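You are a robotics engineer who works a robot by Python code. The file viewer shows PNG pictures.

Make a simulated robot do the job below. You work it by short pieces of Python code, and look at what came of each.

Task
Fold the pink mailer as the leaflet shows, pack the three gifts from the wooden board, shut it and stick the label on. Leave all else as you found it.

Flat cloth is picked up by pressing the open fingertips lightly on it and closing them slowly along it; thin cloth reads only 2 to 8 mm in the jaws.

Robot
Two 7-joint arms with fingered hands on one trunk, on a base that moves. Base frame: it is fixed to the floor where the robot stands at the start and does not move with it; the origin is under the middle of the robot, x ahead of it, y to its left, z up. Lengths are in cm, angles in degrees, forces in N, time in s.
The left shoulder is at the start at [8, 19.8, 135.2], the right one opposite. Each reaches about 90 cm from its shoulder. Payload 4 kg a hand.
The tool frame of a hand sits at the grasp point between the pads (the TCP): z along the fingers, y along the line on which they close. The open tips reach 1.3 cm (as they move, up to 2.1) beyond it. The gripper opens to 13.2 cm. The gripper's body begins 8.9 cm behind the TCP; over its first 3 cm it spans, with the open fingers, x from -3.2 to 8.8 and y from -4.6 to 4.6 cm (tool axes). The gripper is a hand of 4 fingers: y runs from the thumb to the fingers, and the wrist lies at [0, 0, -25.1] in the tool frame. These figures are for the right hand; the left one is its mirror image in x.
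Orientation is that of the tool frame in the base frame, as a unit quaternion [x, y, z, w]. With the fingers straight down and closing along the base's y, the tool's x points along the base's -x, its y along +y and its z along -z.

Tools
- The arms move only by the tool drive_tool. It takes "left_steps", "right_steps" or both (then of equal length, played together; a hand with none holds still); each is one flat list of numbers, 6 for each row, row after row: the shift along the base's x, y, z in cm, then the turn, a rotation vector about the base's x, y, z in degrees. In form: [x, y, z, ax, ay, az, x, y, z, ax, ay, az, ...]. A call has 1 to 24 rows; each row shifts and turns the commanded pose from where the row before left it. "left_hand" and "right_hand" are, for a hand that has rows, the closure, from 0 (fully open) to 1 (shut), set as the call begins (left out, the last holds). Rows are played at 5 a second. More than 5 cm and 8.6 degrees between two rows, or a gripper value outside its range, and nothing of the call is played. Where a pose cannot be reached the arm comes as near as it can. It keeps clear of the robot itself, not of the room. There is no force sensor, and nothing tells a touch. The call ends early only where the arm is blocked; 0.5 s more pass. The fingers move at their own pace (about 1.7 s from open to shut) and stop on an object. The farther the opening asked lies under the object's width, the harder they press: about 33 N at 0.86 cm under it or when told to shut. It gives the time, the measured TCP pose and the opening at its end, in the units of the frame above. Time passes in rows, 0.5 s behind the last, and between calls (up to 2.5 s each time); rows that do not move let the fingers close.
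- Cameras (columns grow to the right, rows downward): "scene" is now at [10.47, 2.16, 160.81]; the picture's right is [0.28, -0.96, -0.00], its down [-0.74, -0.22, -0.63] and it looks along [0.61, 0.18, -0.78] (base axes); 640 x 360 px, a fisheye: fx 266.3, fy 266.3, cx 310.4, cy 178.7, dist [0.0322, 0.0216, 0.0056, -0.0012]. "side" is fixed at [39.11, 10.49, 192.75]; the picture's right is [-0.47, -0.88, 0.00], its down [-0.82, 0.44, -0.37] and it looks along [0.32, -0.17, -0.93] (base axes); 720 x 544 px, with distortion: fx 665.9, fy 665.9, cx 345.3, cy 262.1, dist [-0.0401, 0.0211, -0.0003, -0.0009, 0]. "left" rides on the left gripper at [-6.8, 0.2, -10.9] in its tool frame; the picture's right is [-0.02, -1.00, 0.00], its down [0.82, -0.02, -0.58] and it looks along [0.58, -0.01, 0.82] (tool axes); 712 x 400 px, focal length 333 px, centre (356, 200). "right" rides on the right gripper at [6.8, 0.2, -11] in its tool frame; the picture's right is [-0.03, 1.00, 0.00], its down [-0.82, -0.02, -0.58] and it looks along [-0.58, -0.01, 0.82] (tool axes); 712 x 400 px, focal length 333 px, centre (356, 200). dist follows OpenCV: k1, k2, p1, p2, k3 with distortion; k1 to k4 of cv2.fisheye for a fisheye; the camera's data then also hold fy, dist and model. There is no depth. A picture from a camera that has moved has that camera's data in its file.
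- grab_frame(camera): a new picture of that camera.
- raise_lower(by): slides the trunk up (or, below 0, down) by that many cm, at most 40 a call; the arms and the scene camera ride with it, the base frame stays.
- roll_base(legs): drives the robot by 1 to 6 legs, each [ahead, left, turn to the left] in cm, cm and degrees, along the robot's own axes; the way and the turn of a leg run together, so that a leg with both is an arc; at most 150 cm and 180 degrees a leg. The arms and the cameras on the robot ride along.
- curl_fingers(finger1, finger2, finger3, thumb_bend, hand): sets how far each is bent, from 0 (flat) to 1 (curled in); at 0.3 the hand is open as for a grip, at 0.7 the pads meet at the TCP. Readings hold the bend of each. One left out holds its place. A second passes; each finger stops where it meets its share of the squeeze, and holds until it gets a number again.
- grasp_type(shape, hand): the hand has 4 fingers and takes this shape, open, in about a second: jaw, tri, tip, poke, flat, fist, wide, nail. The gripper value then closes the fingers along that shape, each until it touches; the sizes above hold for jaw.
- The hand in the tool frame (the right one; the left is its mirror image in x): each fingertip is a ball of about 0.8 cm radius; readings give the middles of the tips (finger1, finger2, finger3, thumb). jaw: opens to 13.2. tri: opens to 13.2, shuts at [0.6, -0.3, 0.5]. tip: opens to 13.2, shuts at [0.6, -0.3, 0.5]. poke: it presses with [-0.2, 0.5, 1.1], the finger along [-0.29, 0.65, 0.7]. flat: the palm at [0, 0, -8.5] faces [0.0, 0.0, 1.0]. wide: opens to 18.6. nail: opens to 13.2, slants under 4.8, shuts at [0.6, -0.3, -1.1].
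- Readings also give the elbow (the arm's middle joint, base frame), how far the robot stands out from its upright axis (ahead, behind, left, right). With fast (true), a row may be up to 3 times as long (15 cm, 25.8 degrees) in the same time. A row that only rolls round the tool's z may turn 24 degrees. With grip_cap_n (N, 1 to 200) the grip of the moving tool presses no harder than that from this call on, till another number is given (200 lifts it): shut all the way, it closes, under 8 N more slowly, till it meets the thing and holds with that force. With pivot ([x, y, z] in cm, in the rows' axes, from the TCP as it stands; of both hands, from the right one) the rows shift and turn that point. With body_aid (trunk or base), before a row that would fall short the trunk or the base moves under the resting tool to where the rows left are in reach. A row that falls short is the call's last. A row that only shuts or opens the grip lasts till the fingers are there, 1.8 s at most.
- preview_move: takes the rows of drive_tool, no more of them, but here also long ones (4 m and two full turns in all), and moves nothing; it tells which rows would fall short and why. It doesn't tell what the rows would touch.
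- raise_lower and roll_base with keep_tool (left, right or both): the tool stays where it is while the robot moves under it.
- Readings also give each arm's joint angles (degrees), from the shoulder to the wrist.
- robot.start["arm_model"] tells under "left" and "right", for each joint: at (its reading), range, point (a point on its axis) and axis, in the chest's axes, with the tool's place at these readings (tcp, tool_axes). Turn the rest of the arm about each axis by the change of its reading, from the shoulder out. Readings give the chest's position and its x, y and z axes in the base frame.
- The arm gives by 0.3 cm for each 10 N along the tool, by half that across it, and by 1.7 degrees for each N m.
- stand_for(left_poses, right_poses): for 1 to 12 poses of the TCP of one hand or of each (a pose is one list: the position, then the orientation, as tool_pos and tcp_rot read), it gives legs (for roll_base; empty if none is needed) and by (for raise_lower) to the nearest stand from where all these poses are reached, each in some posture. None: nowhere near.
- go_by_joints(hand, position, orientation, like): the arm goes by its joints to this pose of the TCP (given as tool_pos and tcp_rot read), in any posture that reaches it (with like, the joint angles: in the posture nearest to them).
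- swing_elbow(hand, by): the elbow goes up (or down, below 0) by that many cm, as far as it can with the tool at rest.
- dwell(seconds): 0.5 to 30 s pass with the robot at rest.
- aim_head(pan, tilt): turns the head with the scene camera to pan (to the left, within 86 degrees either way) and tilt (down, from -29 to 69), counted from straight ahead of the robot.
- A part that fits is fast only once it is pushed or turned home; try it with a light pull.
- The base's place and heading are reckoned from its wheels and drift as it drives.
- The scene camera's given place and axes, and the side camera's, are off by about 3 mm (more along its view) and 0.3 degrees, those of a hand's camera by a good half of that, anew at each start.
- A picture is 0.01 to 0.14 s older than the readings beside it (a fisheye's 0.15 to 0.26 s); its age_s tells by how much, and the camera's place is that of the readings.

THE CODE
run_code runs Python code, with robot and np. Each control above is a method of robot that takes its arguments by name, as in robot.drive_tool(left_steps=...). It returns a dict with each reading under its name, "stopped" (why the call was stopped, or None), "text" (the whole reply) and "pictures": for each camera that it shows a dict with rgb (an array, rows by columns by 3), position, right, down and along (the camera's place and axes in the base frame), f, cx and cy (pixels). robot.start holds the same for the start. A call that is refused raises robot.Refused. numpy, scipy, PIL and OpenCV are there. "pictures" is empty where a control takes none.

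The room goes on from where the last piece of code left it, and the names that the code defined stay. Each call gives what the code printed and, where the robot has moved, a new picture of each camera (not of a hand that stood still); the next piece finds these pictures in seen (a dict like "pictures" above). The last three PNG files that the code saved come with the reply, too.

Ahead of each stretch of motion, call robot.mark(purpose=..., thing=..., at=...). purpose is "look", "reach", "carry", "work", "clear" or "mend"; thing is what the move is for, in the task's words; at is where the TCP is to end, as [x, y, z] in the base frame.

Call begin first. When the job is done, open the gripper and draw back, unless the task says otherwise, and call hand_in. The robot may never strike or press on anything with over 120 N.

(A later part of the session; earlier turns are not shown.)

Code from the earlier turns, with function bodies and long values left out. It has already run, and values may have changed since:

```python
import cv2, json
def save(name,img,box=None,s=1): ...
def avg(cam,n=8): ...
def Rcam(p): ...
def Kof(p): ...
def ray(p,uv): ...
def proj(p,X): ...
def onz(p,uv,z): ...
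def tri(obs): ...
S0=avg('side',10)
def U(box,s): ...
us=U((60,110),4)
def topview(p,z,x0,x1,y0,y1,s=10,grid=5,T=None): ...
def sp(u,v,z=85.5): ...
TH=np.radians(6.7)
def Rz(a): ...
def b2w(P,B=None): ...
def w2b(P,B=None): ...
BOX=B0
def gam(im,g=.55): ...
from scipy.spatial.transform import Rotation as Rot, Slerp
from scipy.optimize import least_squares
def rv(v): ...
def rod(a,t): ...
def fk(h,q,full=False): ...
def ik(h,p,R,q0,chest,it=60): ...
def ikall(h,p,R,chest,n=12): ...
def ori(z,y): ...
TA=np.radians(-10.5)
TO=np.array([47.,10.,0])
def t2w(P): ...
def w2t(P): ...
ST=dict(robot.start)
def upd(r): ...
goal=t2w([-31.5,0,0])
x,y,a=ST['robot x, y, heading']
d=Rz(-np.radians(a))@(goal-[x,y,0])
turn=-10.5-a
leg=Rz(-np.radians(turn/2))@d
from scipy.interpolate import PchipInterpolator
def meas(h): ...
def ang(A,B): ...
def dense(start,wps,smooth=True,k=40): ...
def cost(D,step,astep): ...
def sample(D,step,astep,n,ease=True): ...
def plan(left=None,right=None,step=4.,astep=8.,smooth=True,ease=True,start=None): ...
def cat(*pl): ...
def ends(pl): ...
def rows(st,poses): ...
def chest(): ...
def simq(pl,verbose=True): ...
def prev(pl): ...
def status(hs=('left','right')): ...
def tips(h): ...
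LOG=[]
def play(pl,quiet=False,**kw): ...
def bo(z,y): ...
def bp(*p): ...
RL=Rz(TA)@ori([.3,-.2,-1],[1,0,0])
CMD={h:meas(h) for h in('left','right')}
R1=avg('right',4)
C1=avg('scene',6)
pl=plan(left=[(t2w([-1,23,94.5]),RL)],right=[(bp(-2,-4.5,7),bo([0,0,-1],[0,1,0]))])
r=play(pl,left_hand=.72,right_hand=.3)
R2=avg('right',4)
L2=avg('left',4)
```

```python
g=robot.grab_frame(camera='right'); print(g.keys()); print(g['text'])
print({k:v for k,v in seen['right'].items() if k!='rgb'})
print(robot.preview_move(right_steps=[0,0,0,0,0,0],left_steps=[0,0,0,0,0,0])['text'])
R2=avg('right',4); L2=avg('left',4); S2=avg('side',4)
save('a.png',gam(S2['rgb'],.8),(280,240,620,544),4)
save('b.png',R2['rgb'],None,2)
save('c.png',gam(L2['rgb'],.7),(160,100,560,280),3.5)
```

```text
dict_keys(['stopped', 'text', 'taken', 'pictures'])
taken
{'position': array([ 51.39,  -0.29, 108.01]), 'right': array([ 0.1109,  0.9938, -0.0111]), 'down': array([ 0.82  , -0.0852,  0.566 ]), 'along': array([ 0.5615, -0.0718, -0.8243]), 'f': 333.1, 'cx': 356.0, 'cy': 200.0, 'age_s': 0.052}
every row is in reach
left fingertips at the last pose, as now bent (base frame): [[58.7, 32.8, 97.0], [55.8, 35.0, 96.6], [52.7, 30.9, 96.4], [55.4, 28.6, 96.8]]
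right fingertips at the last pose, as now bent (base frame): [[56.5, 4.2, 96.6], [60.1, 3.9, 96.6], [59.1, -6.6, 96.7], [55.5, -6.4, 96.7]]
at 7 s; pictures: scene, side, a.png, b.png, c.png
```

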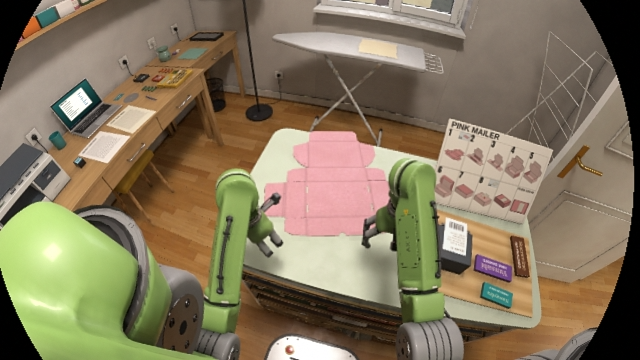

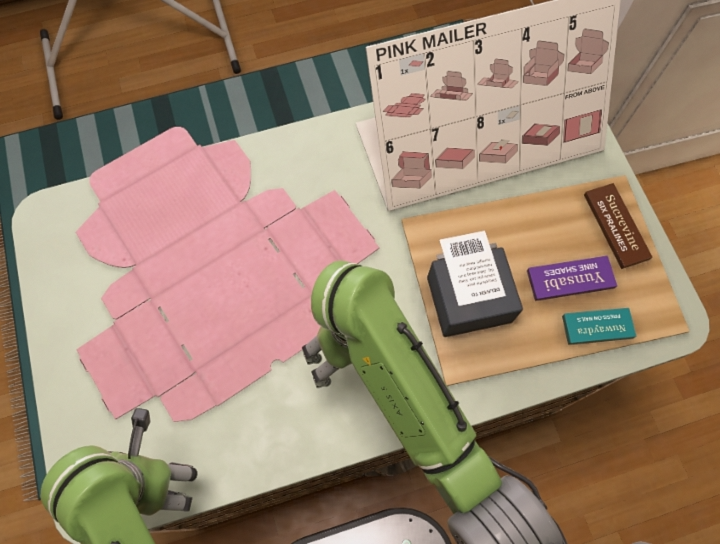

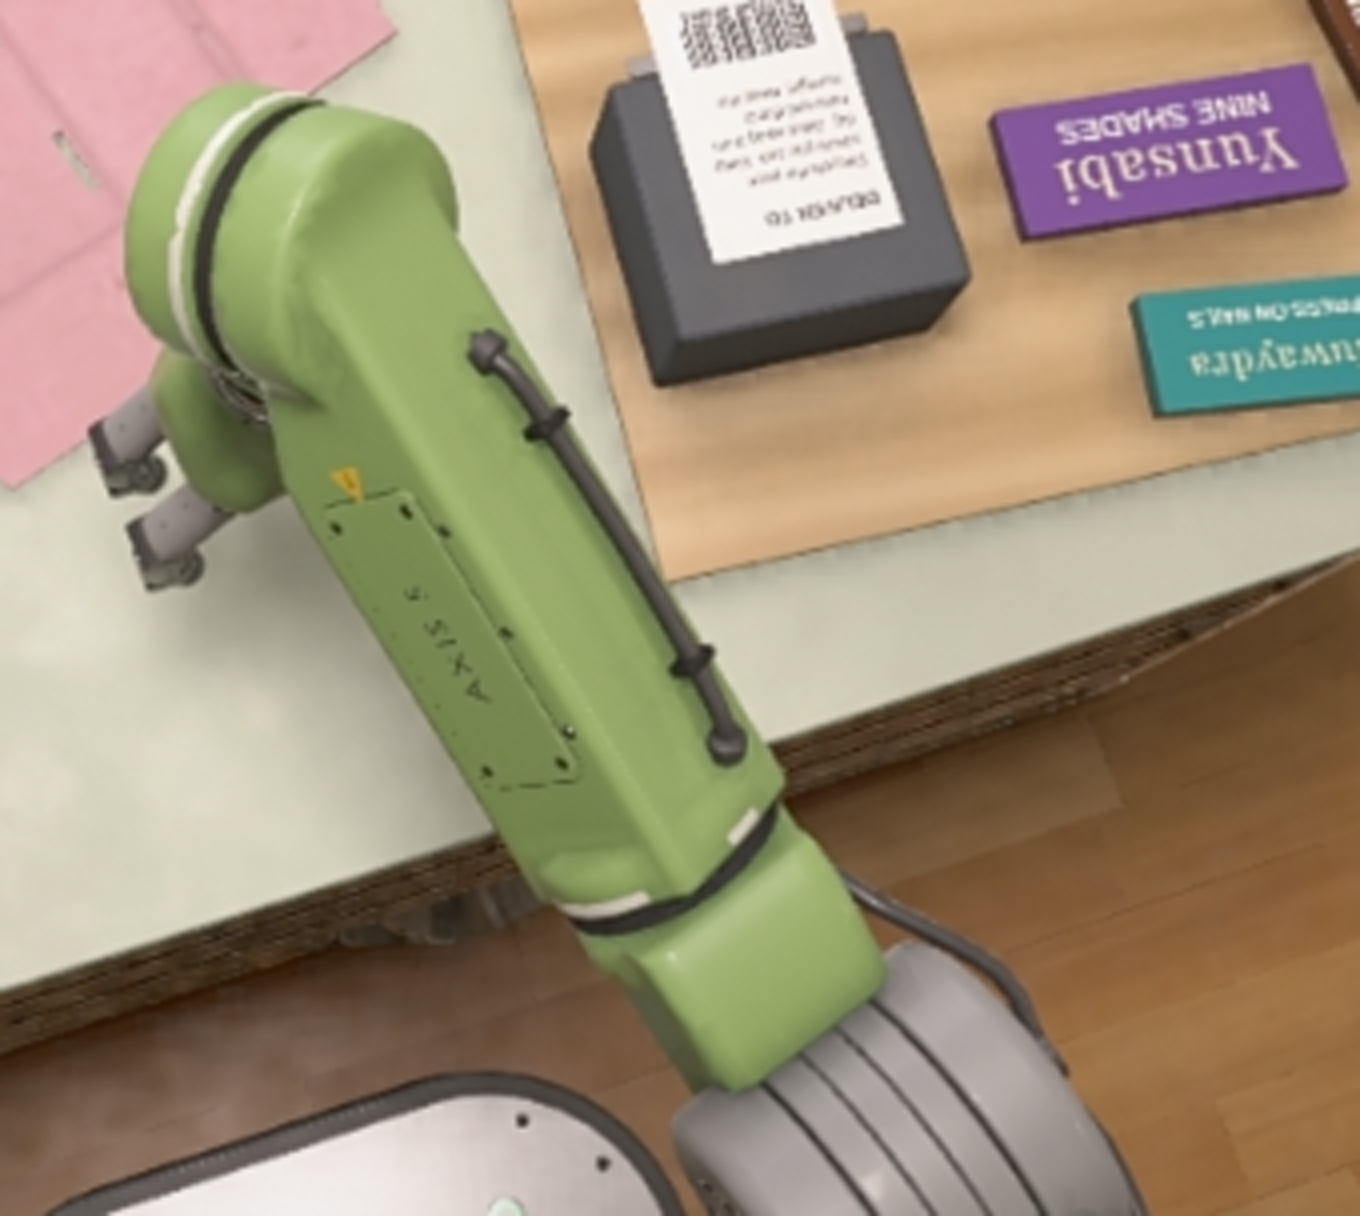

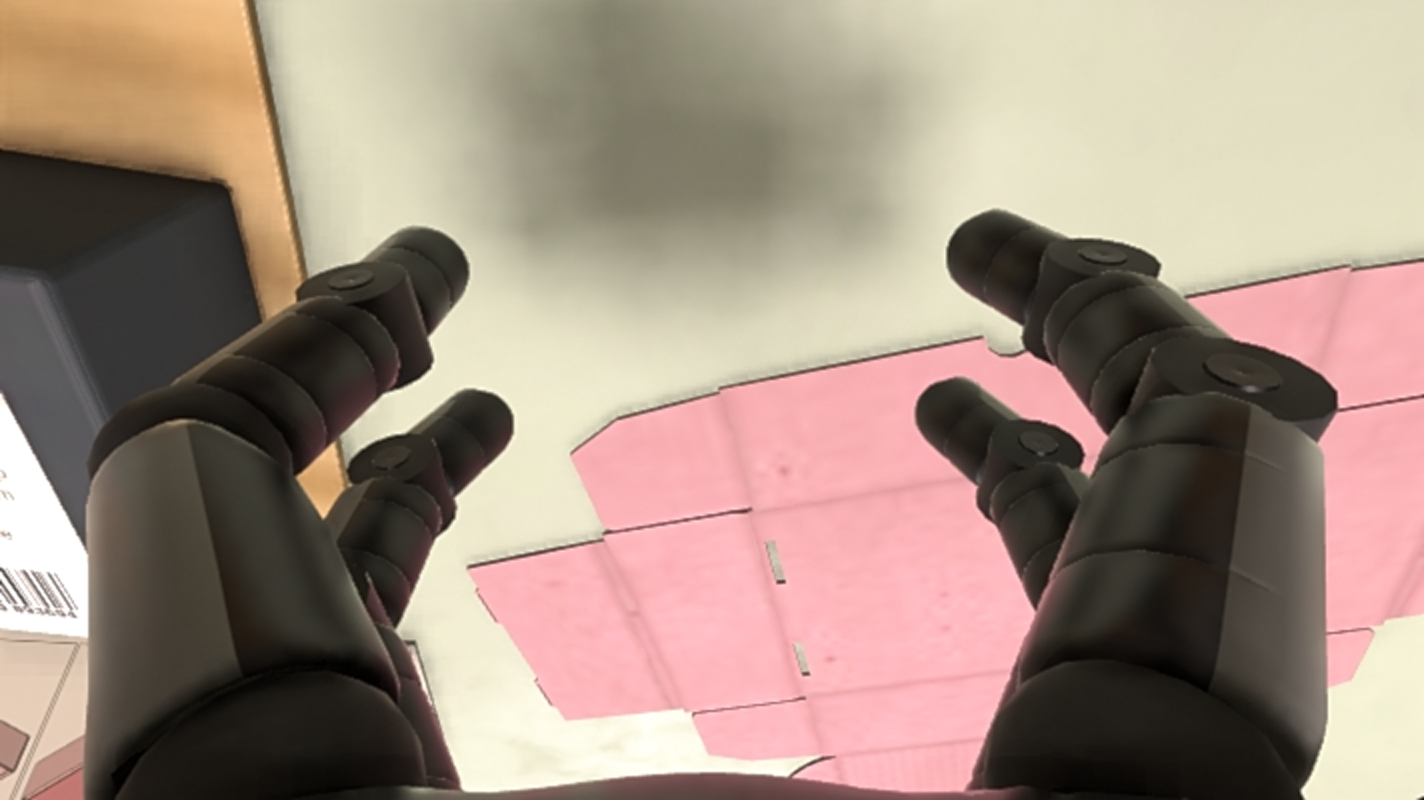

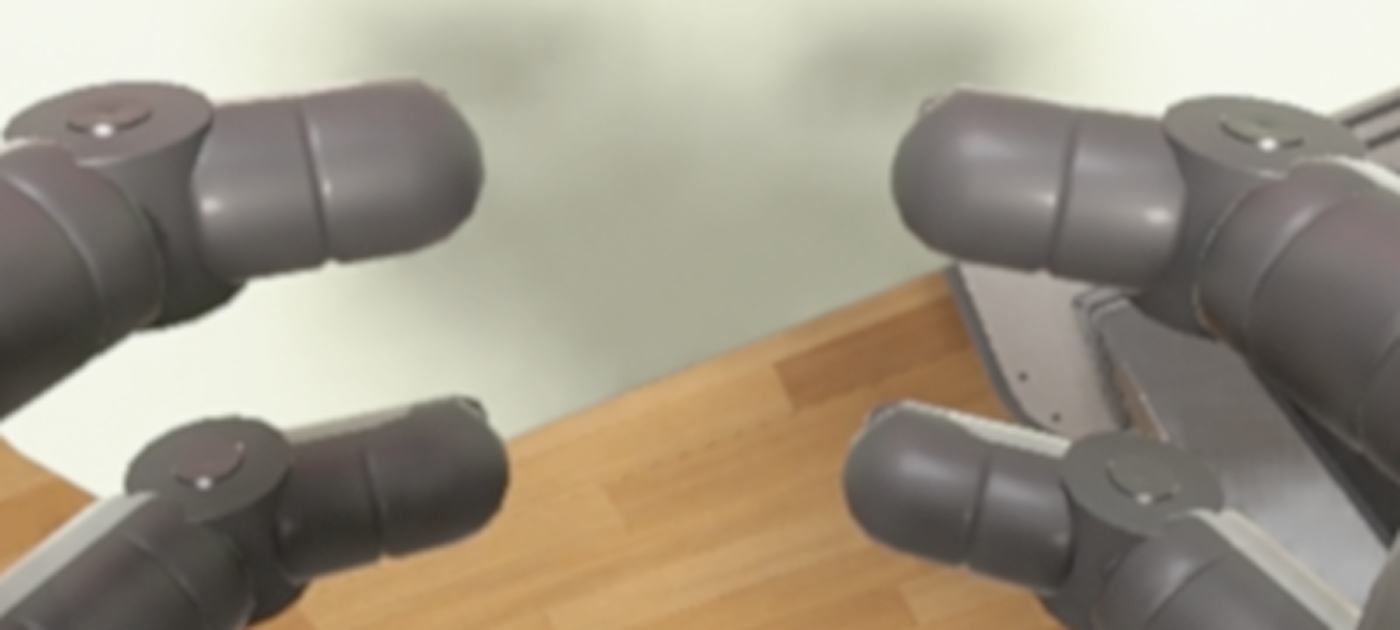

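```python
# flat model (box frame, cm): panel -> (parent, hinge point, hinge axis, outline)
FX,FY,HW=7.52,11.62,6.88
def mir(P): return [(x,-y) for x,y in P]
PAN={'floor':(None,None,None,[(-FX,-FY),(FX,-FY),(FX,FY),(-FX,FY)]),
'front':('floor',(-FX,0),(0,1),[(-FX,11.4),(-14.42,11.4),(-14.42,1.1),(-13.6,.8),(-13.3,0),(-13.6,-.8),(-14.42,-1.1),(-14.42,-11.4),(-FX,-11.4)]),
'back':('floor',(FX,0),(0,-1),[(FX,11.4),(14.4,11.4),(14.4,-11.4),(FX,-11.4)]),
'lid':('back',(14.4,0),(0,-1),[(14.4,10.6),(29,10.6),(29,-10.6),(14.4,-10.6)]),
'tuck':('lid',(29,0),(0,-1),[(29,10.1),(33.4,10.1),(34.8,9.5),(35.35,8.1),(35.35,-8.1),(34.8,-9.5),(33.4,-10.1),(29,-10.1)])}
for s,n in((1,'L'),(-1,'R')):
    f=(lambda P:P) if s>0 else mir
    PAN['earF'+n]=('front',(0,s*11.4),(s,0),f([(-7.8,11.4),(-7.8,18.42),(-12.6,18.42),(-13.85,16.0),(-14.2,11.4)]))
    PAN['earB'+n]=('back',(0,s*11.4),(s,0),f([(7.8,11.4),(7.8,18.42),(12.5,18.42),(13.8,16.0),(14.2,11.4)]))
    PAN['side'+n]=('floor',(0,s*FY),(s,0),f([(-7.6,FY),(7.6,FY),(7.6,18.6),(-7.6,18.6)]))
    PAN['spine'+n]=('side'+n,(0,s*18.6),(s,0),f([(-7.3,18.6),(7.3,18.6),(7.25,19.25),(-7.25,19.25)]))
    PAN['inner'+n]=('spine'+n,(0,s*19.25),(s,0),f([(-7.25,19.25),(7.25,19.25),(6.9,25.9),(5.2,25.9),(5.1,26.2),(2.6,26.2),(2.5,25.9),(-2.5,25.9),(-2.6,26.2),(-5.1,26.2),(-5.2,25.9),(-6.9,25.9)]))
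    PAN['flap'+n]=('lid',(0,s*10.6),(s,0),f([(14.6,10.6),(14.85,11.8),(15.7,13.1),(17.5,14.7),(20.7,16.55),(26.1,16.55),(28.3,10.6)]))
TK=.18
def pT(n,A):
    par,hp,ax,_=PAN[n]
    if par is None: return np.eye(3),np.zeros(3)
    R0_,t0=pT(par,A); Ri=rod(np.array([ax[0],ax[1],0.]),np.radians(A.get(n,0))); c=np.array([hp[0],hp[1],TK/2])
    return R0_@Ri,t0+R0_@(c-Ri@c)
def ppt(n,xy,A,z=TK/2):
    R,t=pT(n,A); xy=np.array(xy,float).reshape(-1,2); return np.c_[xy,np.full(len(xy),z)]@R.T+t
def draw(p,A,B=None,s=2,box=None,off=(0,0,0),extra=None,g=.85):
    im=gam(p['rgb'],g); x0=y0=0
    if box: im=im[box[1]:box[3],box[0]:box[2]]; x0,y0=box[:2]
    im=cv2.resize(im,None,fx=s,fy=s,interpolation=cv2.INTER_CUBIC)
    def px(X): return ((proj(p,X+np.array(off))-[x0,y0]+.5)*s-.5)
    if A is not None:
      for n in PAN:
        X=b2w(ppt(n,PAN[n][3],A),B); X=np.concatenate([np.linspace(X[i],X[(i+1)%len(X)],8) for i in range(len(X))])
        ok=((X-p['position'])@p['along'])>2
        u=px(X)
        for i in range(len(u)-1):
            if ok[i] and ok[i+1] and np.abs(u[i:i+2]).max()<1e4: cv2.line(im,tuple((u[i]*16).astype(int)),tuple((u[i+1]*16).astype(int)),(0,90,255),1,cv2.LINE_AA,4)
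    if extra is not None:
        for u in px(np.array(extra)): cv2.circle(im,tuple(u.astype(int)),3,(255,255,0),-1)
    return im
u2=U((0,0),2)
obs=[((-6.9,-25.9),(469,567)),((6.9,-25.9),(567,719)),((-12.6,-18.42),(571,453)),((-14.42,-11.4),(719,389)),((-14.42,-1.1),(982,339)),((-14.42,11.4),(1352,269)),((12.5,-18.42),(709,756)),((7.8,-18.42),(692,715)),((-7.7,-11.5),(751,510)),((7.7,-11.5),(805,698)),((7.8,18.42),(1373,629))]
def res(v):
    B=(np.array([v[0],v[1],v[2]]),v[3])
    return (proj(R2,b2w([[a,b,TK] for (a,b),_ in obs],B))-np.array([u2(*u) for _,u in obs])).ravel()
s=least_squares(res,[79.8,10.8,85.3,TH]); print(s.x[:3],np.degrees(s.x[3]),s.fun.round(1))
BOX=(s.x[:3].copy(),s.x[3])
save('a.png',draw(R2,{})); save('b.png',draw(R1,{})); save('c.png',draw(S2,{},s=3,box=(60,110,400,440)))
```

```text
[78.96643456 11.22140483 85.57436865] 7.070343323767631 [-0.4  0.9 -0.1  0.5 -0.1  0.8  0.6  0.3  1.5 -0.2 -1.  -0.4 -0.3 -1.2
 -1.1 -0.9  0.2 -0.1 -0.4  0.1  0.7 -0.2]
at 7 s; pictures: a.png, b.png, c.png
```

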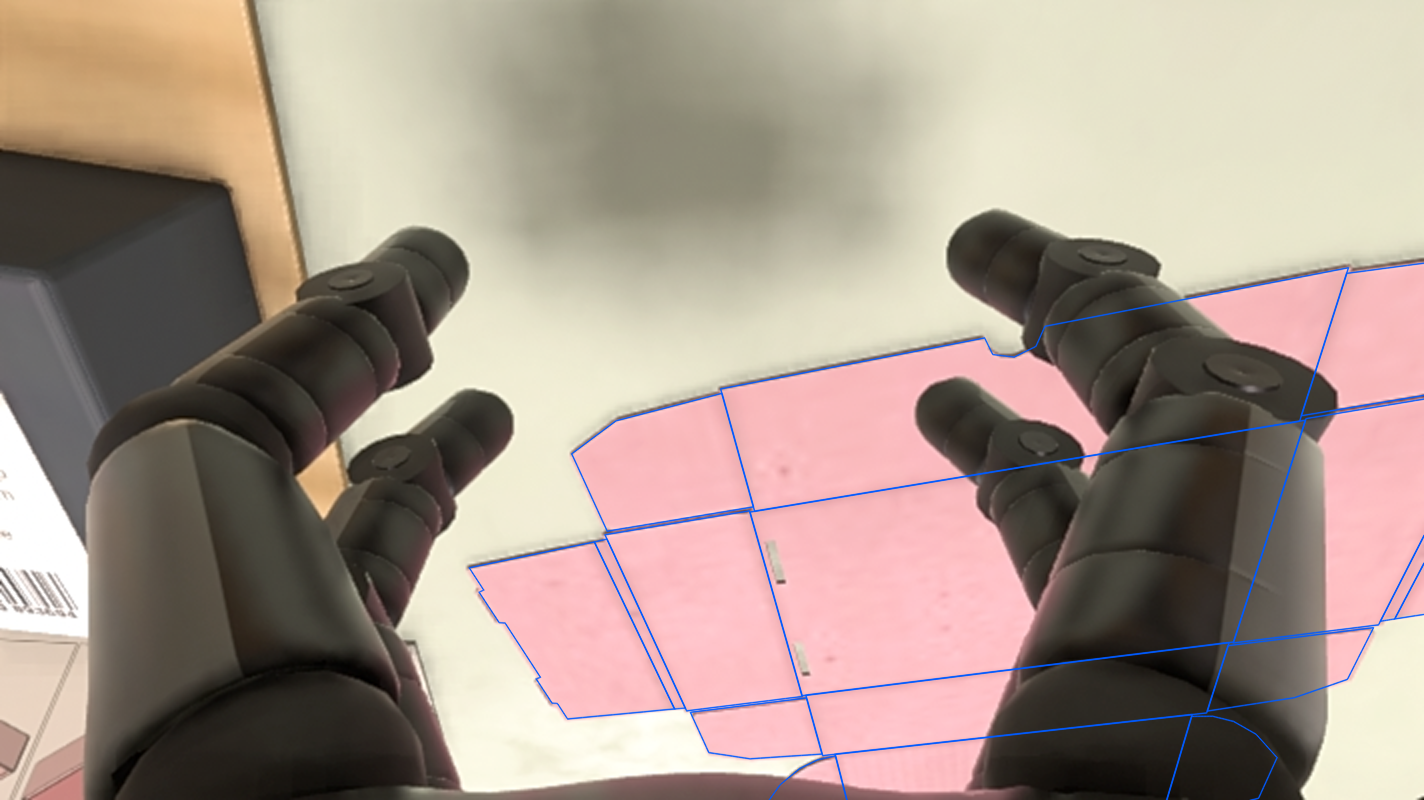

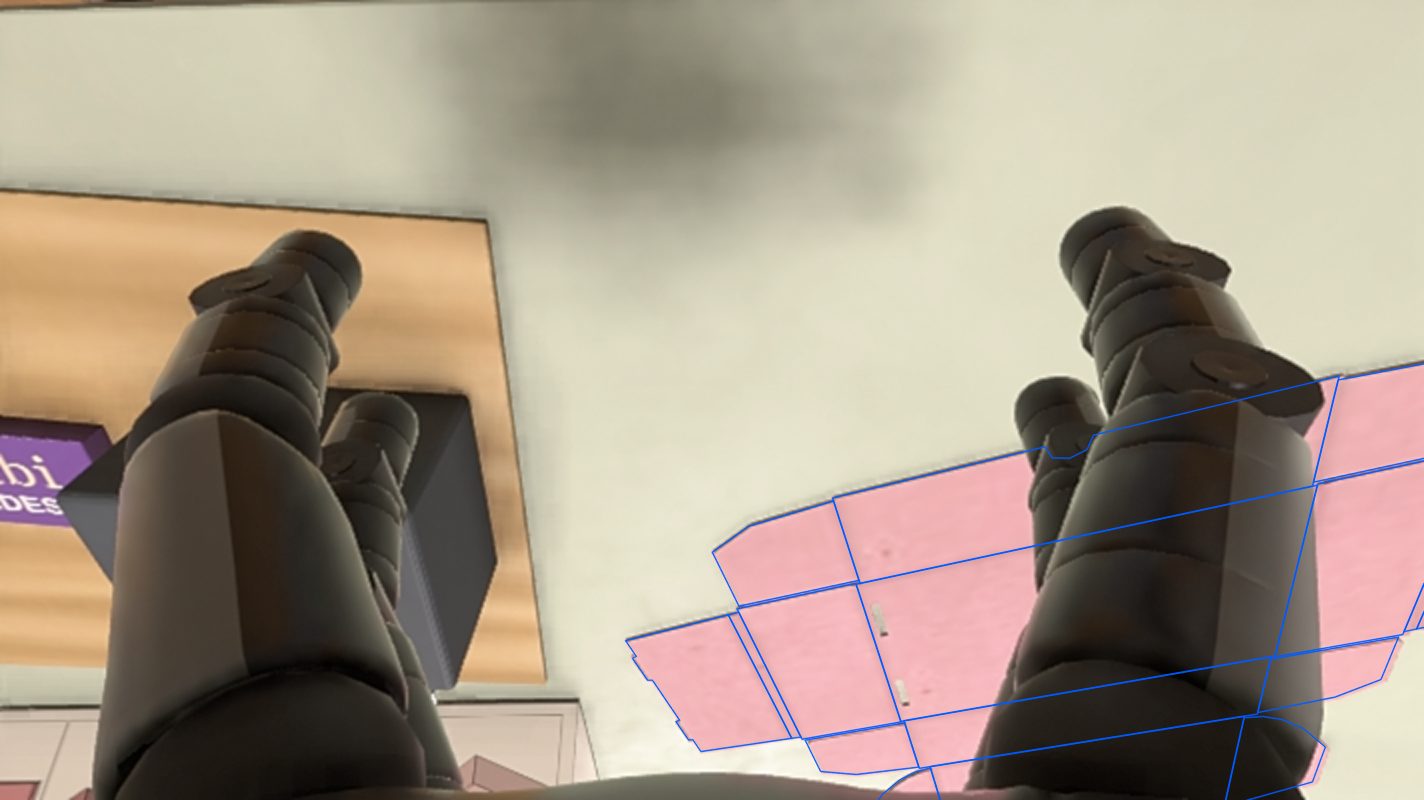

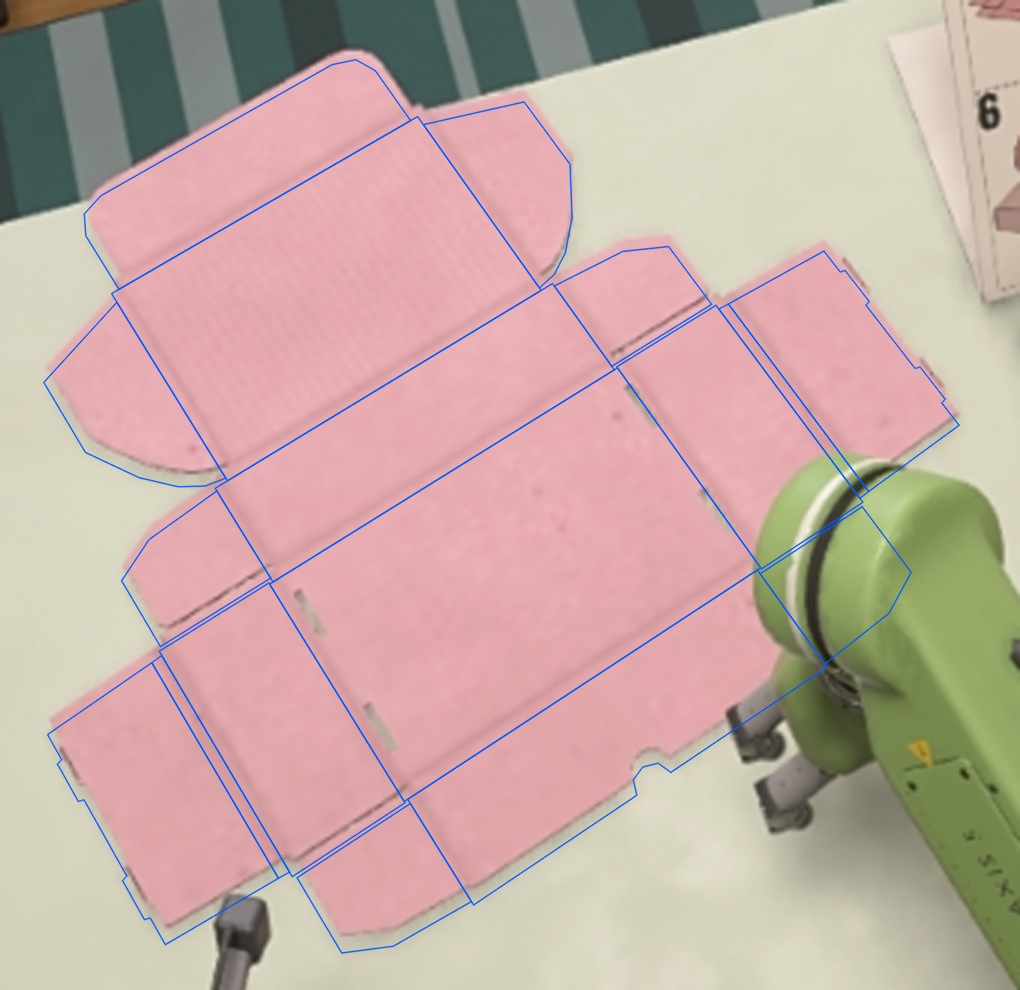

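```python
CORR={}
def fix(p,cam):
    if cam not in CORR: return p
    v=CORR[cam]; q=dict(p); Rc=Rot.from_rotvec(np.radians(v[3:])).as_matrix()
    q['position']=np.array(p['position'])+v[:3]
    for k in('right','down','along'): q[k]=Rc@p[k]
    return q
sobs=[((-6.9,-25.9),(1277,551)),((6.9,-25.9),(1100,321)),((6.9,25.9),(68,960)),((-6.9,25.9),(224,1236)),((-12.6,-18.42),(1212,745)),((-7.7,-11.5),(1015,740)),((-7.7,11.5),(543,1047)),((7.7,11.5),(362,752)),((7.7,-11.5),(820,472)),((-14.42,-11.4),(1099,864)),((-14.42,11.4),(628,1184)),((26.1,16.55),(62,490)),((29,10.6),(154,374)),((29,-10.6),(561,140)),((12.5,18.42),(164,754)),((12.5,-18.42),(892,313)),((-12.6,18.42),(455,1247))]
def calib(cam,p,X,uv,sig):
    def r(v):
        CORR[cam]=v; return np.r_[(proj(fix(p,cam),X)-uv).ravel()/.5,v/sig]
    s=least_squares(r,np.zeros(6)); CORR[cam]=s.x; print(cam,s.x.round(2),np.abs(s.fun[:-6]*.5).max().round(2))
calib('side',S0,b2w([[a,b,TK] for (a,b),_ in sobs]),np.array([us(*u) for _,u in sobs]),np.array([.7,.7,.3,.3,.3,.6]))
def shot(cam,n=3): return fix(avg(cam,n),cam)
save('a.png',draw(C1,{},s=8,box=(260,120,420,245)))
_play=play
def play(pl,quiet=False,**kw):
    r=_play(pl,True,**kw)
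    if r['stopped']:
        for h in CMD: CMD[h]=meas(h)
    if not quiet: status(pl.keys())
    return r
CMD={h:meas(h) for h in('left','right')}
robot.mark(purpose='reach',thing='pink mailer',at=bp(-2,-4.5,3).tolist())
pl=plan(left=[(t2w([-1,23,94.5]),RL)],right=[(bp(-6,-5,7),bo([0,0,-1],[0,1,0])),(bp(-2,-4.5,3),None)],step=2.5,astep=7)
r=play(pl); print(r['text'])
```

```text
side [-1.07  0.16  0.19  0.06 -0.12  0.15] 1.37
STOPPED: stopped in row 2 (left hand): the arm was blocked; the commanded pose is now the measured one
clock: 7.9
left_tool_pos: [55.7, 31.82, 95.64]
left_tcp_rot: [0.328, 0.942, 0.006, 0.064]
left_width: 3.57
left_shape: nail
left_bend: [0.63, 0.63, 0.63, 0.47]
left_fingertips: [[-1.76, 2.64, -1.08], [1.75, 2.65, -1.06], [1.82, -2.56, -1.1], [-1.8, -2.7, -1.14]]
left_joint angles: [8.1, -46.6, 69.4, 96.6, 60.7, -146.5, 113.2]
left_elbow: [24.06, 33.49, 108.98]
right_tool_pos: [58.14, -0.93, 97.04]
right_tcp_rot: [0.043, 0.999, -0.004, -0.008]
right_width: 9.2
right_shape: jaw
right_bend: [0.42, 0.42, 0.42, 0.42]
right_fingertips: [[1.79, 5.47, 0.49], [-1.84, 5.4, 0.58], [-1.89, -5.4, 0.46], [1
left box [-20.55  23.31  10.07] err [0. 0. 0.] [0. 0. 0.] w 3.57 q [8, -47, 69, 97, 61, -146, 113] elb [24.0, 33.0, 109.0]
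right box [-22.16  -9.5   11.47] err [0. 0. 0.] [0. 0. 0.] w 9.2 q [-17, -24, 83, 54, 116, 152, 38] elb [29.0, -4.0, 114.0]
clock: 7.9
left_tool_pos: [55.7, 31.82, 95.64]
left_tcp_rot: [0.328, 0.942, 0.006, 0.064]
left_width: 3.57
left_shape: nail
left_bend: [0.63, 0.63, 0.63, 0.47]
left_fingertips: [[-1.76, 2.64, -1.08], [1.75, 2.65, -1.06], [1.82, -2.56, -1.1], [-1.8, -2.7, -1.14]]
left_joint angles: [8.1, -46.6, 69.4, 96.6, 60.7, -146.5, 113.2]
left_elbow: [24.06, 33.49, 108.98]
right_tool_pos: [58.14, -0.93, 97.04]
right_tcp_rot: [0.043, 0.999, -0.004, -0.008]
right_width: 9.2
right_shape: jaw
right_bend: [0.42, 0.42, 0.42, 0.42]
right_fingertips: [[1.79, 5.47, 0.49], [-1.84, 5.4, 0.58], [-1.89, -5.4, 0.46], [1.81, -5.4, 0.46]]
right_joint angles: [-16.9, -23.6, 82.7, 54.2, 116.4, 151.7, 38.3]
right_elbow: [29.26, -4.22, 113.82]
left joints allow a turn about the tool's z of: [300.0, -10.0]
right joints allow a turn about the tool's z of: [140.0, -220.0]
trunk travel left (down, up): [-75.4, 8.6]
robot x, y, heading: [15.52, 15.46, -10.1]
stands out: [51.6, 27.5, 31.2, 28.5]
chest position: [15.59, 15.43, 134.51]
chest axes: [[0.9844, -0.1762, -0.0013], [0.1762, 0.9844, -0.0003], [0.0014, 0.0001, 1.0]]
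head pan, tilt: [16.3, 50.8]
stopped in row 2 (left hand): the arm was blocked; the commanded pose is now the measured one
at 8 s; pictures: scene, right, side, a.png
```

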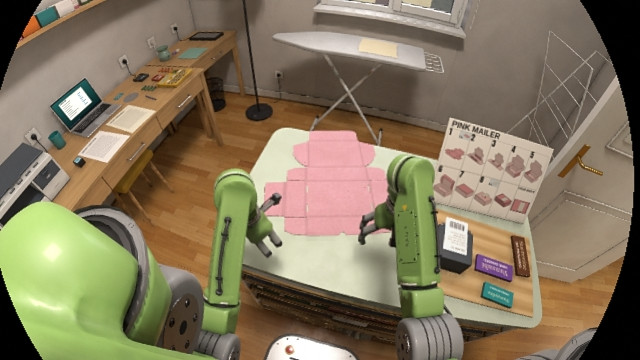

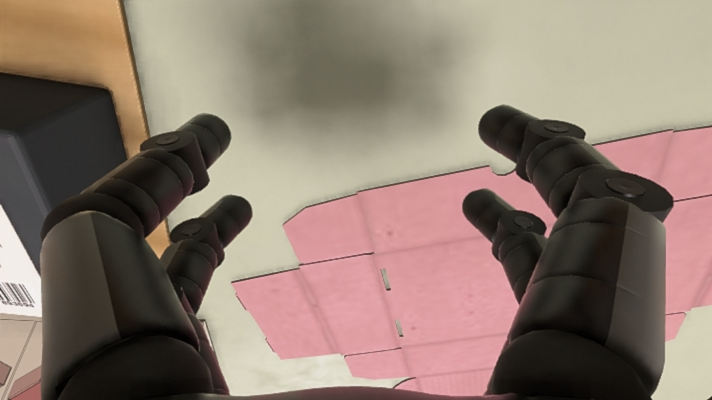

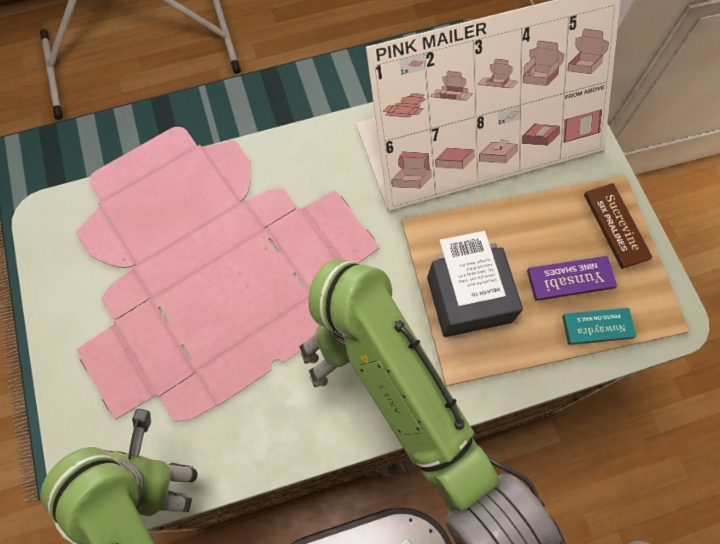

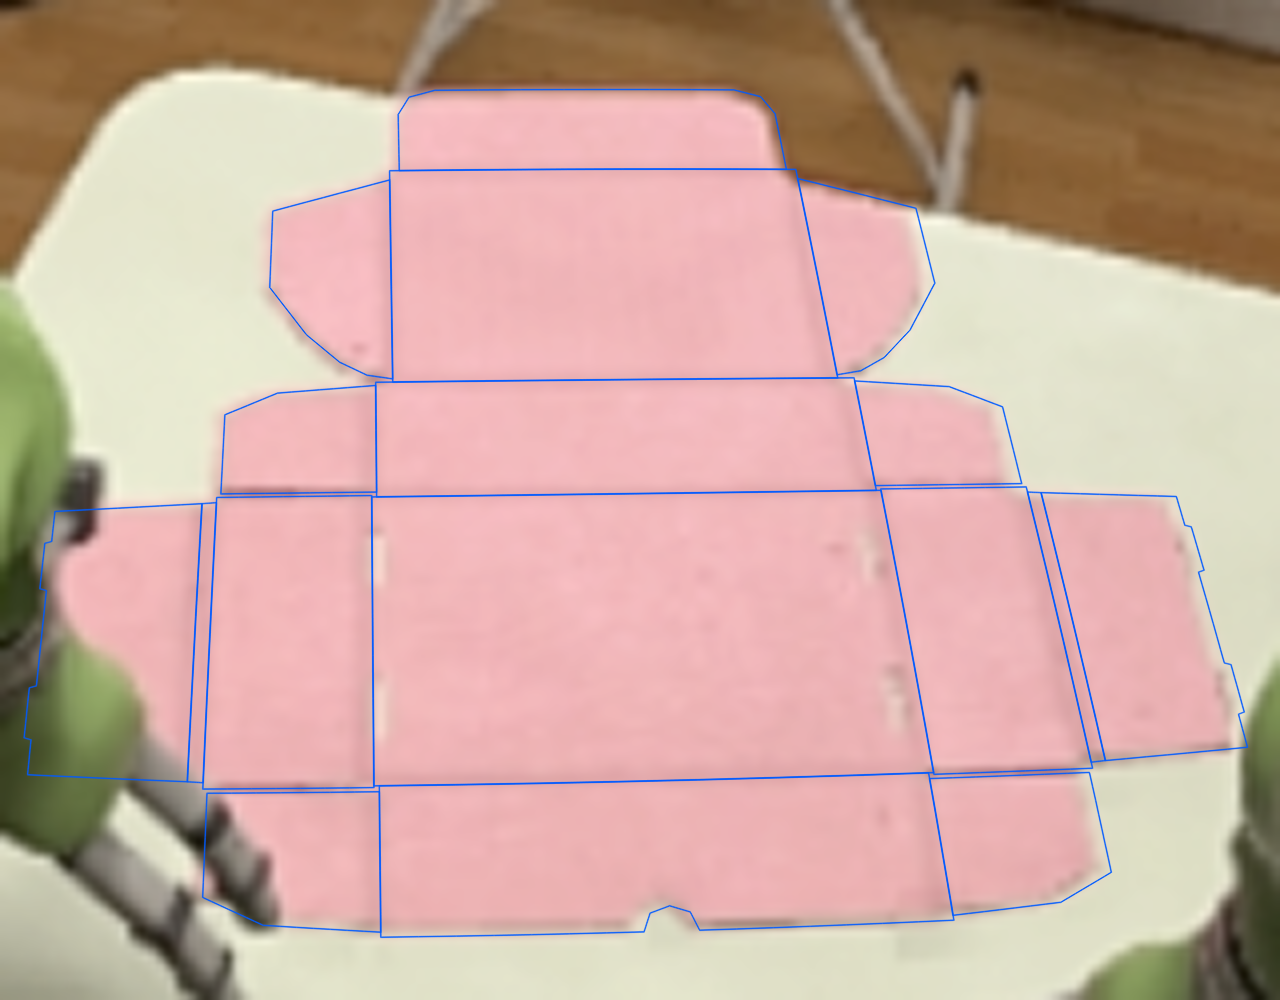

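```python
pl=plan(right=[(bp(-6,-5,7),bo([0,0,-1],[0,1,0])),(bp(-2,-4.5,3),None)],step=2.5,astep=7)
print(np.array(rows(CMD['right'],pl['right'])).reshape(-1,6).round(2))
prev(pl)
r=play(pl); print(r['text'])
```

```text
[[ 1.04  0.52 -0.02  0.03 -0.05  0.7 ]
 [ 2.09  1.01 -0.17  0.06 -0.11  1.44]
 [ 2.09  0.97 -0.34  0.06 -0.11  1.5 ]
 [ 2.08  0.92 -0.5   0.07 -0.11  1.55]
 [ 2.06  0.86 -0.66  0.07 -0.12  1.6 ]
 [ 2.04  0.79 -0.8   0.07 -0.12  1.66]
 [ 2.01  0.72 -0.92  0.07 -0.13  1.71]
 [ 1.99  0.63 -1.02  0.08 -0.13  1.77]
 [ 1.78  0.5  -1.39  0.   -0.01  0.08]
 [ 1.5   0.36 -1.74  0.    0.    0.  ]
 [ 0.71  0.15 -0.91  0.    0.    0.  ]]
every row is in reach
right fingertips at the last pose, as now bent (base frame): [[75.0, 11.5, 88.2], [78.6, 12.0, 88.2], [79.9, 1.3, 88.2], [76.4, 0.8, 88.2]]
right box [-2.   -4.65  2.99] err [-0.   -0.15 -0.01] [-0.3  0.  -0.2] w 9.2 q [-22, 44, 20, 23, 146, 106, 61] elb [48.0, 0.0, 119.0]
clock: 10.6
left_tool_pos: [55.71, 31.87, 95.63]
left_tcp_rot: [0.328, 0.942, 0.006, 0.063]
left_width: 3.57
left_shape: nail
left_bend: [0.63, 0.63, 0.63, 0.47]
left_fingertips: [[-1.76, 2.64, -1.08], [1.75, 2.65, -1.06], [1.82, -2.56, -1.1], [-1.8, -2.7, -1.14]]
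left_joint angles: [8.2, -46.6, 68.7, 97.0, 60.2, -146.0, 112.8]
left_elbow: [24.05, 33.42, 109.07]
right_tool_pos: [77.55, 6.36, 88.56]
right_tcp_rot: [-0.06, 0.998, -0.003, 0.0]
right_width: 9.2
right_shape: jaw
right_bend: [0.42, 0.42, 0.42, 0.42]
right_fingertips: [[1.79, 5.47, 0.49], [-1.84, 5.4, 0.58], [-1.89, -5.4, 0.46], [1.81, -5.4, 0.46]]
right_joint angles: [-21.7, 44.4, 19.9, 23.4, 146.1, 106.2, 61.0]
right_elbow: [47.53, 0.05, 118.83]
right joints allow a turn about the tool's z of: [110.0, -230.0]
trunk travel left (down, up): [-76.2, 7.8]
robot x, y, heading: [15.52, 15.46, -10.1]
stands out: [67.7, 27.5, 31.2, 28.5]
chest position: [15.67, 15.41, 134.68]
chest axes: [[0.9844, -0.1761, -0.0023], [0.1761, 0.9844, -0.0008], [0.0024, 0.0004, 1.0]]
head pan, tilt: [16.3, 50.8]
at 11 s; pictures: scene, right, side
```

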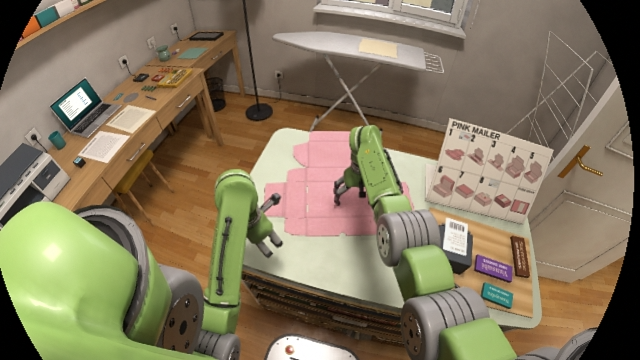

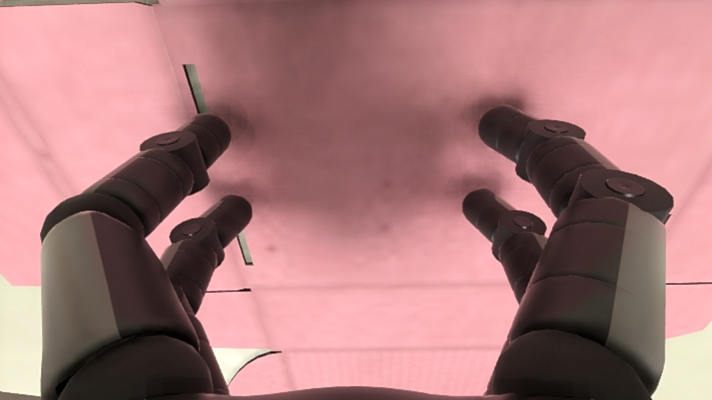

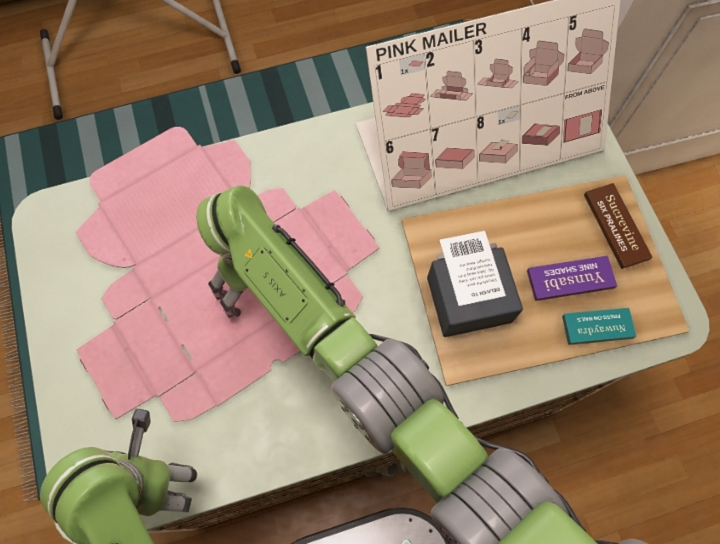

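```python
R3=avg('right',4)
save('a.png',draw(R3,{}))
save('b.png',gam(R3['rgb'],.8),(130,0,330,140),7)
save('c.png',gam(R2['rgb'],.9),(340,240,440,350),9)
```

```text
at 11 s; pictures: a.png, b.png, c.png
```

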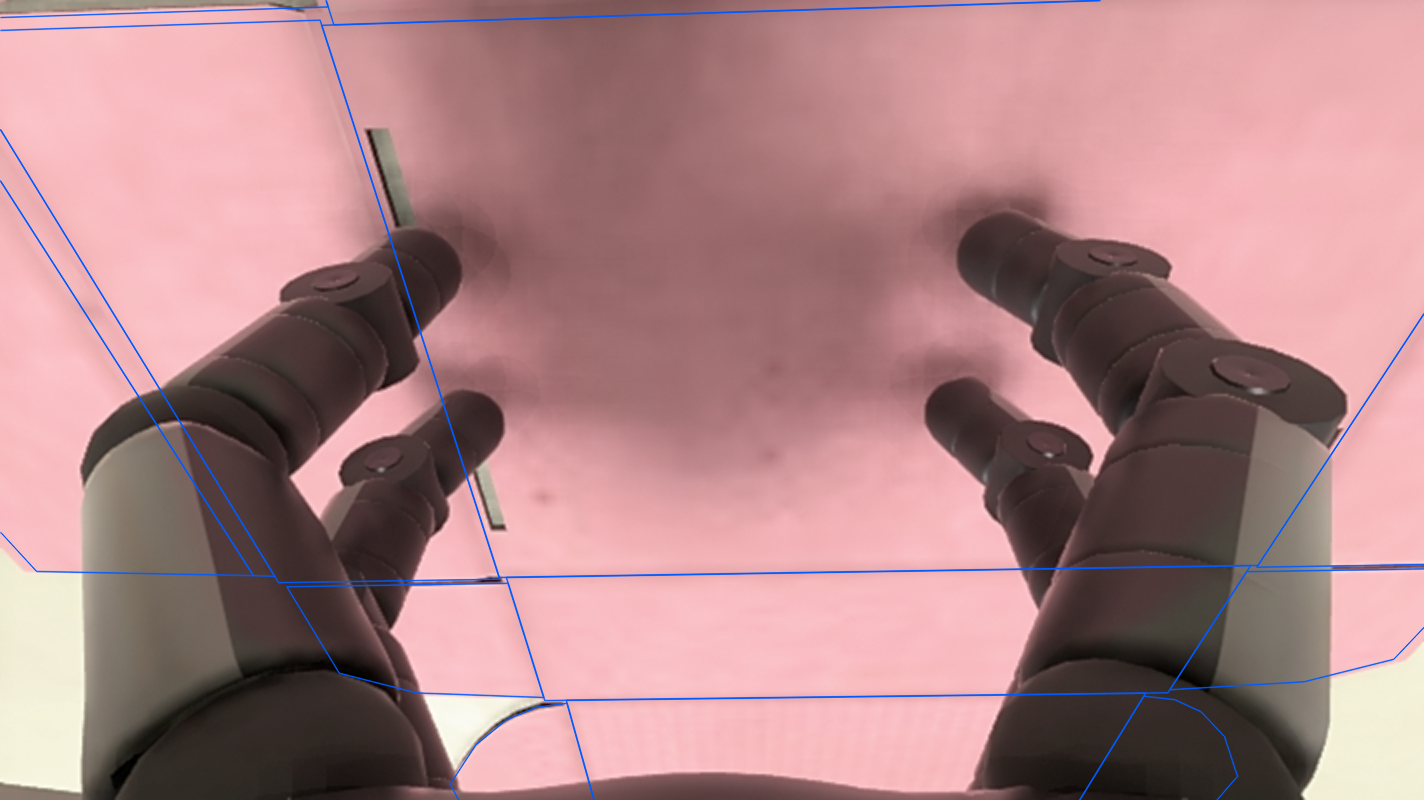

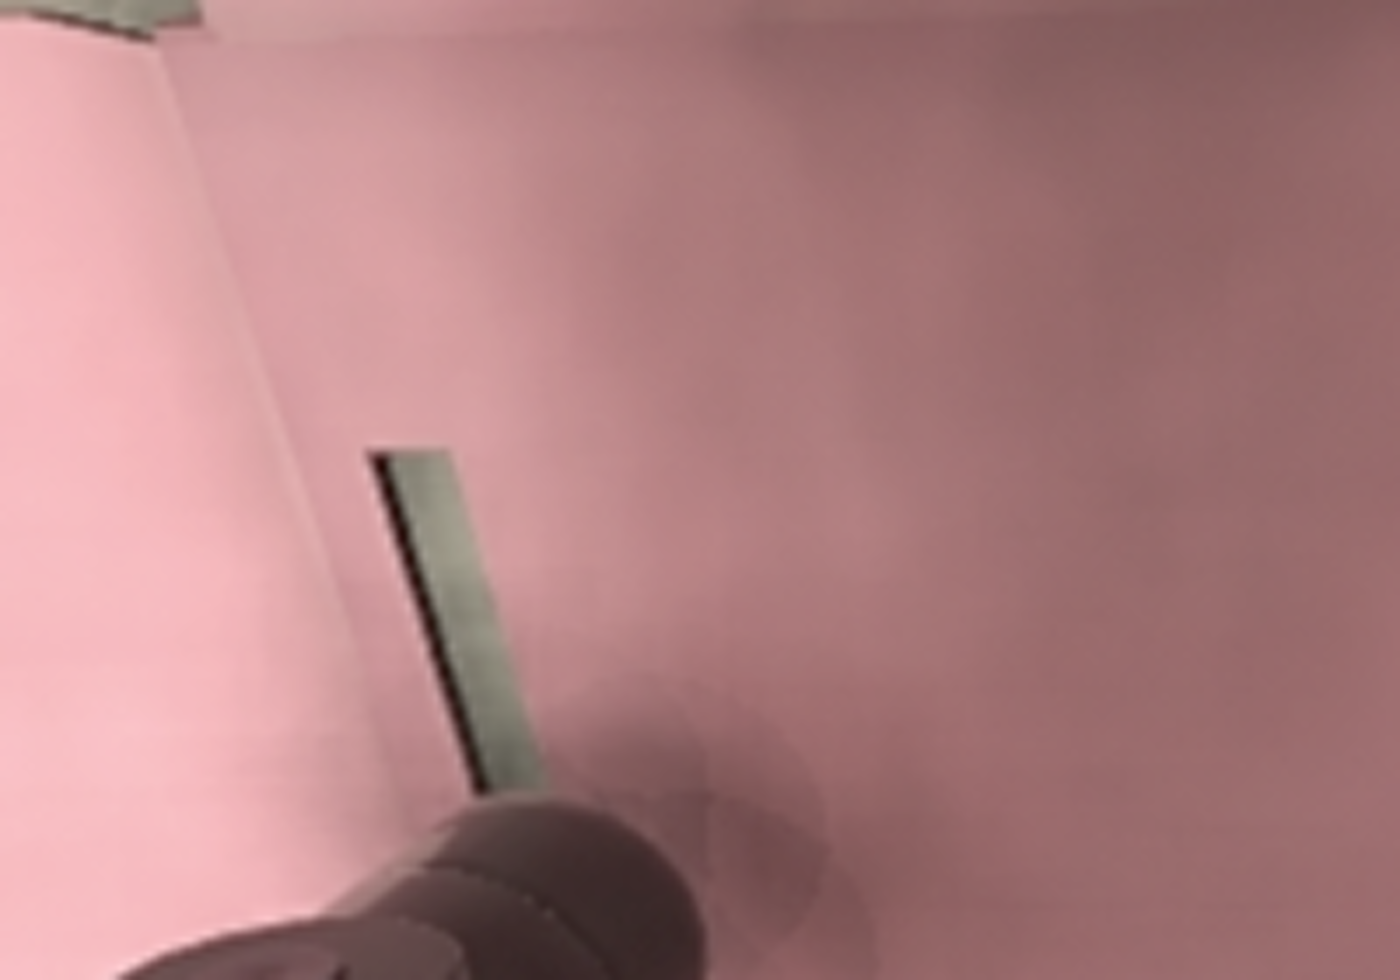

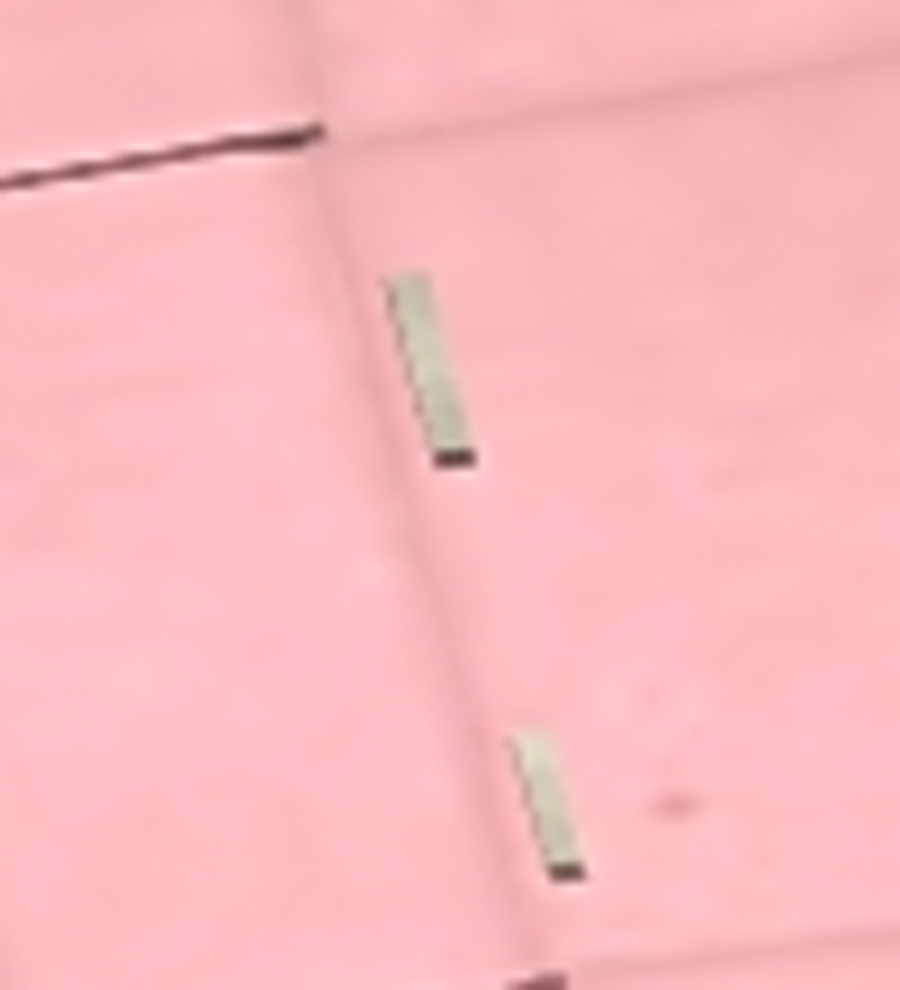

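```python
ua=U((130,0),7); ub2=U((340,240),9)
for nm,o in {'slot1 near in':[(R3,ua(450,451)),(R2,ub2(425,272))],'slot1 near out':[(R3,ua(366,453)),(R2,ub2(382,277))],
 'slot2 far in':[(R3,u2(507,531)),(R2,ub2(587,879))],'slot2 far out':[(R3,u2(492,531)),(R2,ub2(549,882))],'spot':[(R3,u2(543,497)),(R2,ub2(676,804))],'gap':[(R3,ua(203,25)),(R2,ub2(326,135))]}.items():
    X,e=tri(o); print(nm,X.round(2),w2b(X).round(2),e)
a=onz(R3,[ua(410,600),ua(430,600)],85.75); print(w2b(a), w2b(R3['position']))
# thickness from dark side face of slot
d=w2b(onz(R3,[ua(416,600),ua(436,600)],85.75)); cpos=w2b(R3['position']); print((d[1,1]-d[0,1])*(cpos[2]-.2)/(cpos[1]-d[0,1]))
d=w2b(onz(R2,[ub2(455,450),ub2(455,467)],85.75)); cpos=w2b(R2['position']); print(-(d[1,0]-d[0,0])*(cpos[2]-.2)/(cpos[0]-d[0,0]))
```

```text
slot1 near in [74.55 -0.22 85.99] [ -5.79 -10.81   0.42] [array([-0.1,  0. ]), array([ 0.1, -0. ])]
slot1 near out [74.6  -0.68 85.98] [ -5.8  -11.27   0.41] [array([ 0.1, -0.1]), array([-0.,  0.])]
slot2 far in [85.43  1.14 85.97] [  5.18 -10.8    0.4 ] [array([ 0. , -0.1]), array([0., 0.])]
slot2 far out [85.57  0.68 85.89] [  5.26 -11.27   0.31] [array([-0.,  0.]), array([ 0., -0.])]
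spot [83.95  2.25 86.01] [ 3.84 -9.51  0.43] [array([ 0.1, -0.1]), array([-0. ,  0.1])]
gap [72.61 -1.11 85.89] [ -7.82 -11.45   0.32] [array([ 0.3, -0.2]), array([-0.1,  0.1])]
[[ -4.9386838  -11.40304221   0.17563135]
 [ -4.93557113 -11.28752483   0.17563135]] [-8.73310224 -4.47046065 13.80563135]
0.22784515675938888
0.2356342993513262
at 11 s; pictures: none, as the robot has not moved
```

```python
TK=.2
BOX=(b2w([-.25,0,.16]),BOX[1]); print(BOX)
calib('side',S0,b2w([[a,b,TK] for (a,b),_ in sobs]),np.array([us(*u) for _,u in sobs]),np.array([.7,.7,.3,.3,.3,.6]))
TA=np.radians(-10.2); TO=np.array([45.8,10.2,0])
robot.mark(purpose='reach',thing='pink mailer',at=bp(-1.75,-4.5,1.15).tolist())
pl=plan(right=[(bp(-1.75,-4.5,1.15),bo([0,0,-1],[0,1,0]))],step=.6)
r=play(pl); print(w2b(tips('right')).round(2), ST['right_fingertips'],ST['right_bend'])
```

```text
(array([78.71833561, 11.19063288, 85.73436865]), np.float64(0.12340077024614461))
side [-1.34  0.14  0.33  0.06 -0.14  0.15] 1.37
right box [-1.72 -4.53  1.8 ] err [ 0.03 -0.03  0.65] [ 0.2 -0.4 -0.1] w 9.1 q [-22, 47, 16, 22, 148, 102, 63] elb [48.0, 0.0, 119.0]
[[-3.5   0.94  1.31]
 [ 0.13  0.87  1.25]
 [ 0.17 -9.93  1.33]
 [-3.53 -9.93  1.3 ]] [[1.79, 5.47, 0.49], [-1.84, 5.4, 0.58], [-1.89, -5.4, 0.46], [1.81, -5.4, 0.46]] [0.42, 0.42, 0.42, 0.42]
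at 12 s; pictures: scene, right, side
```

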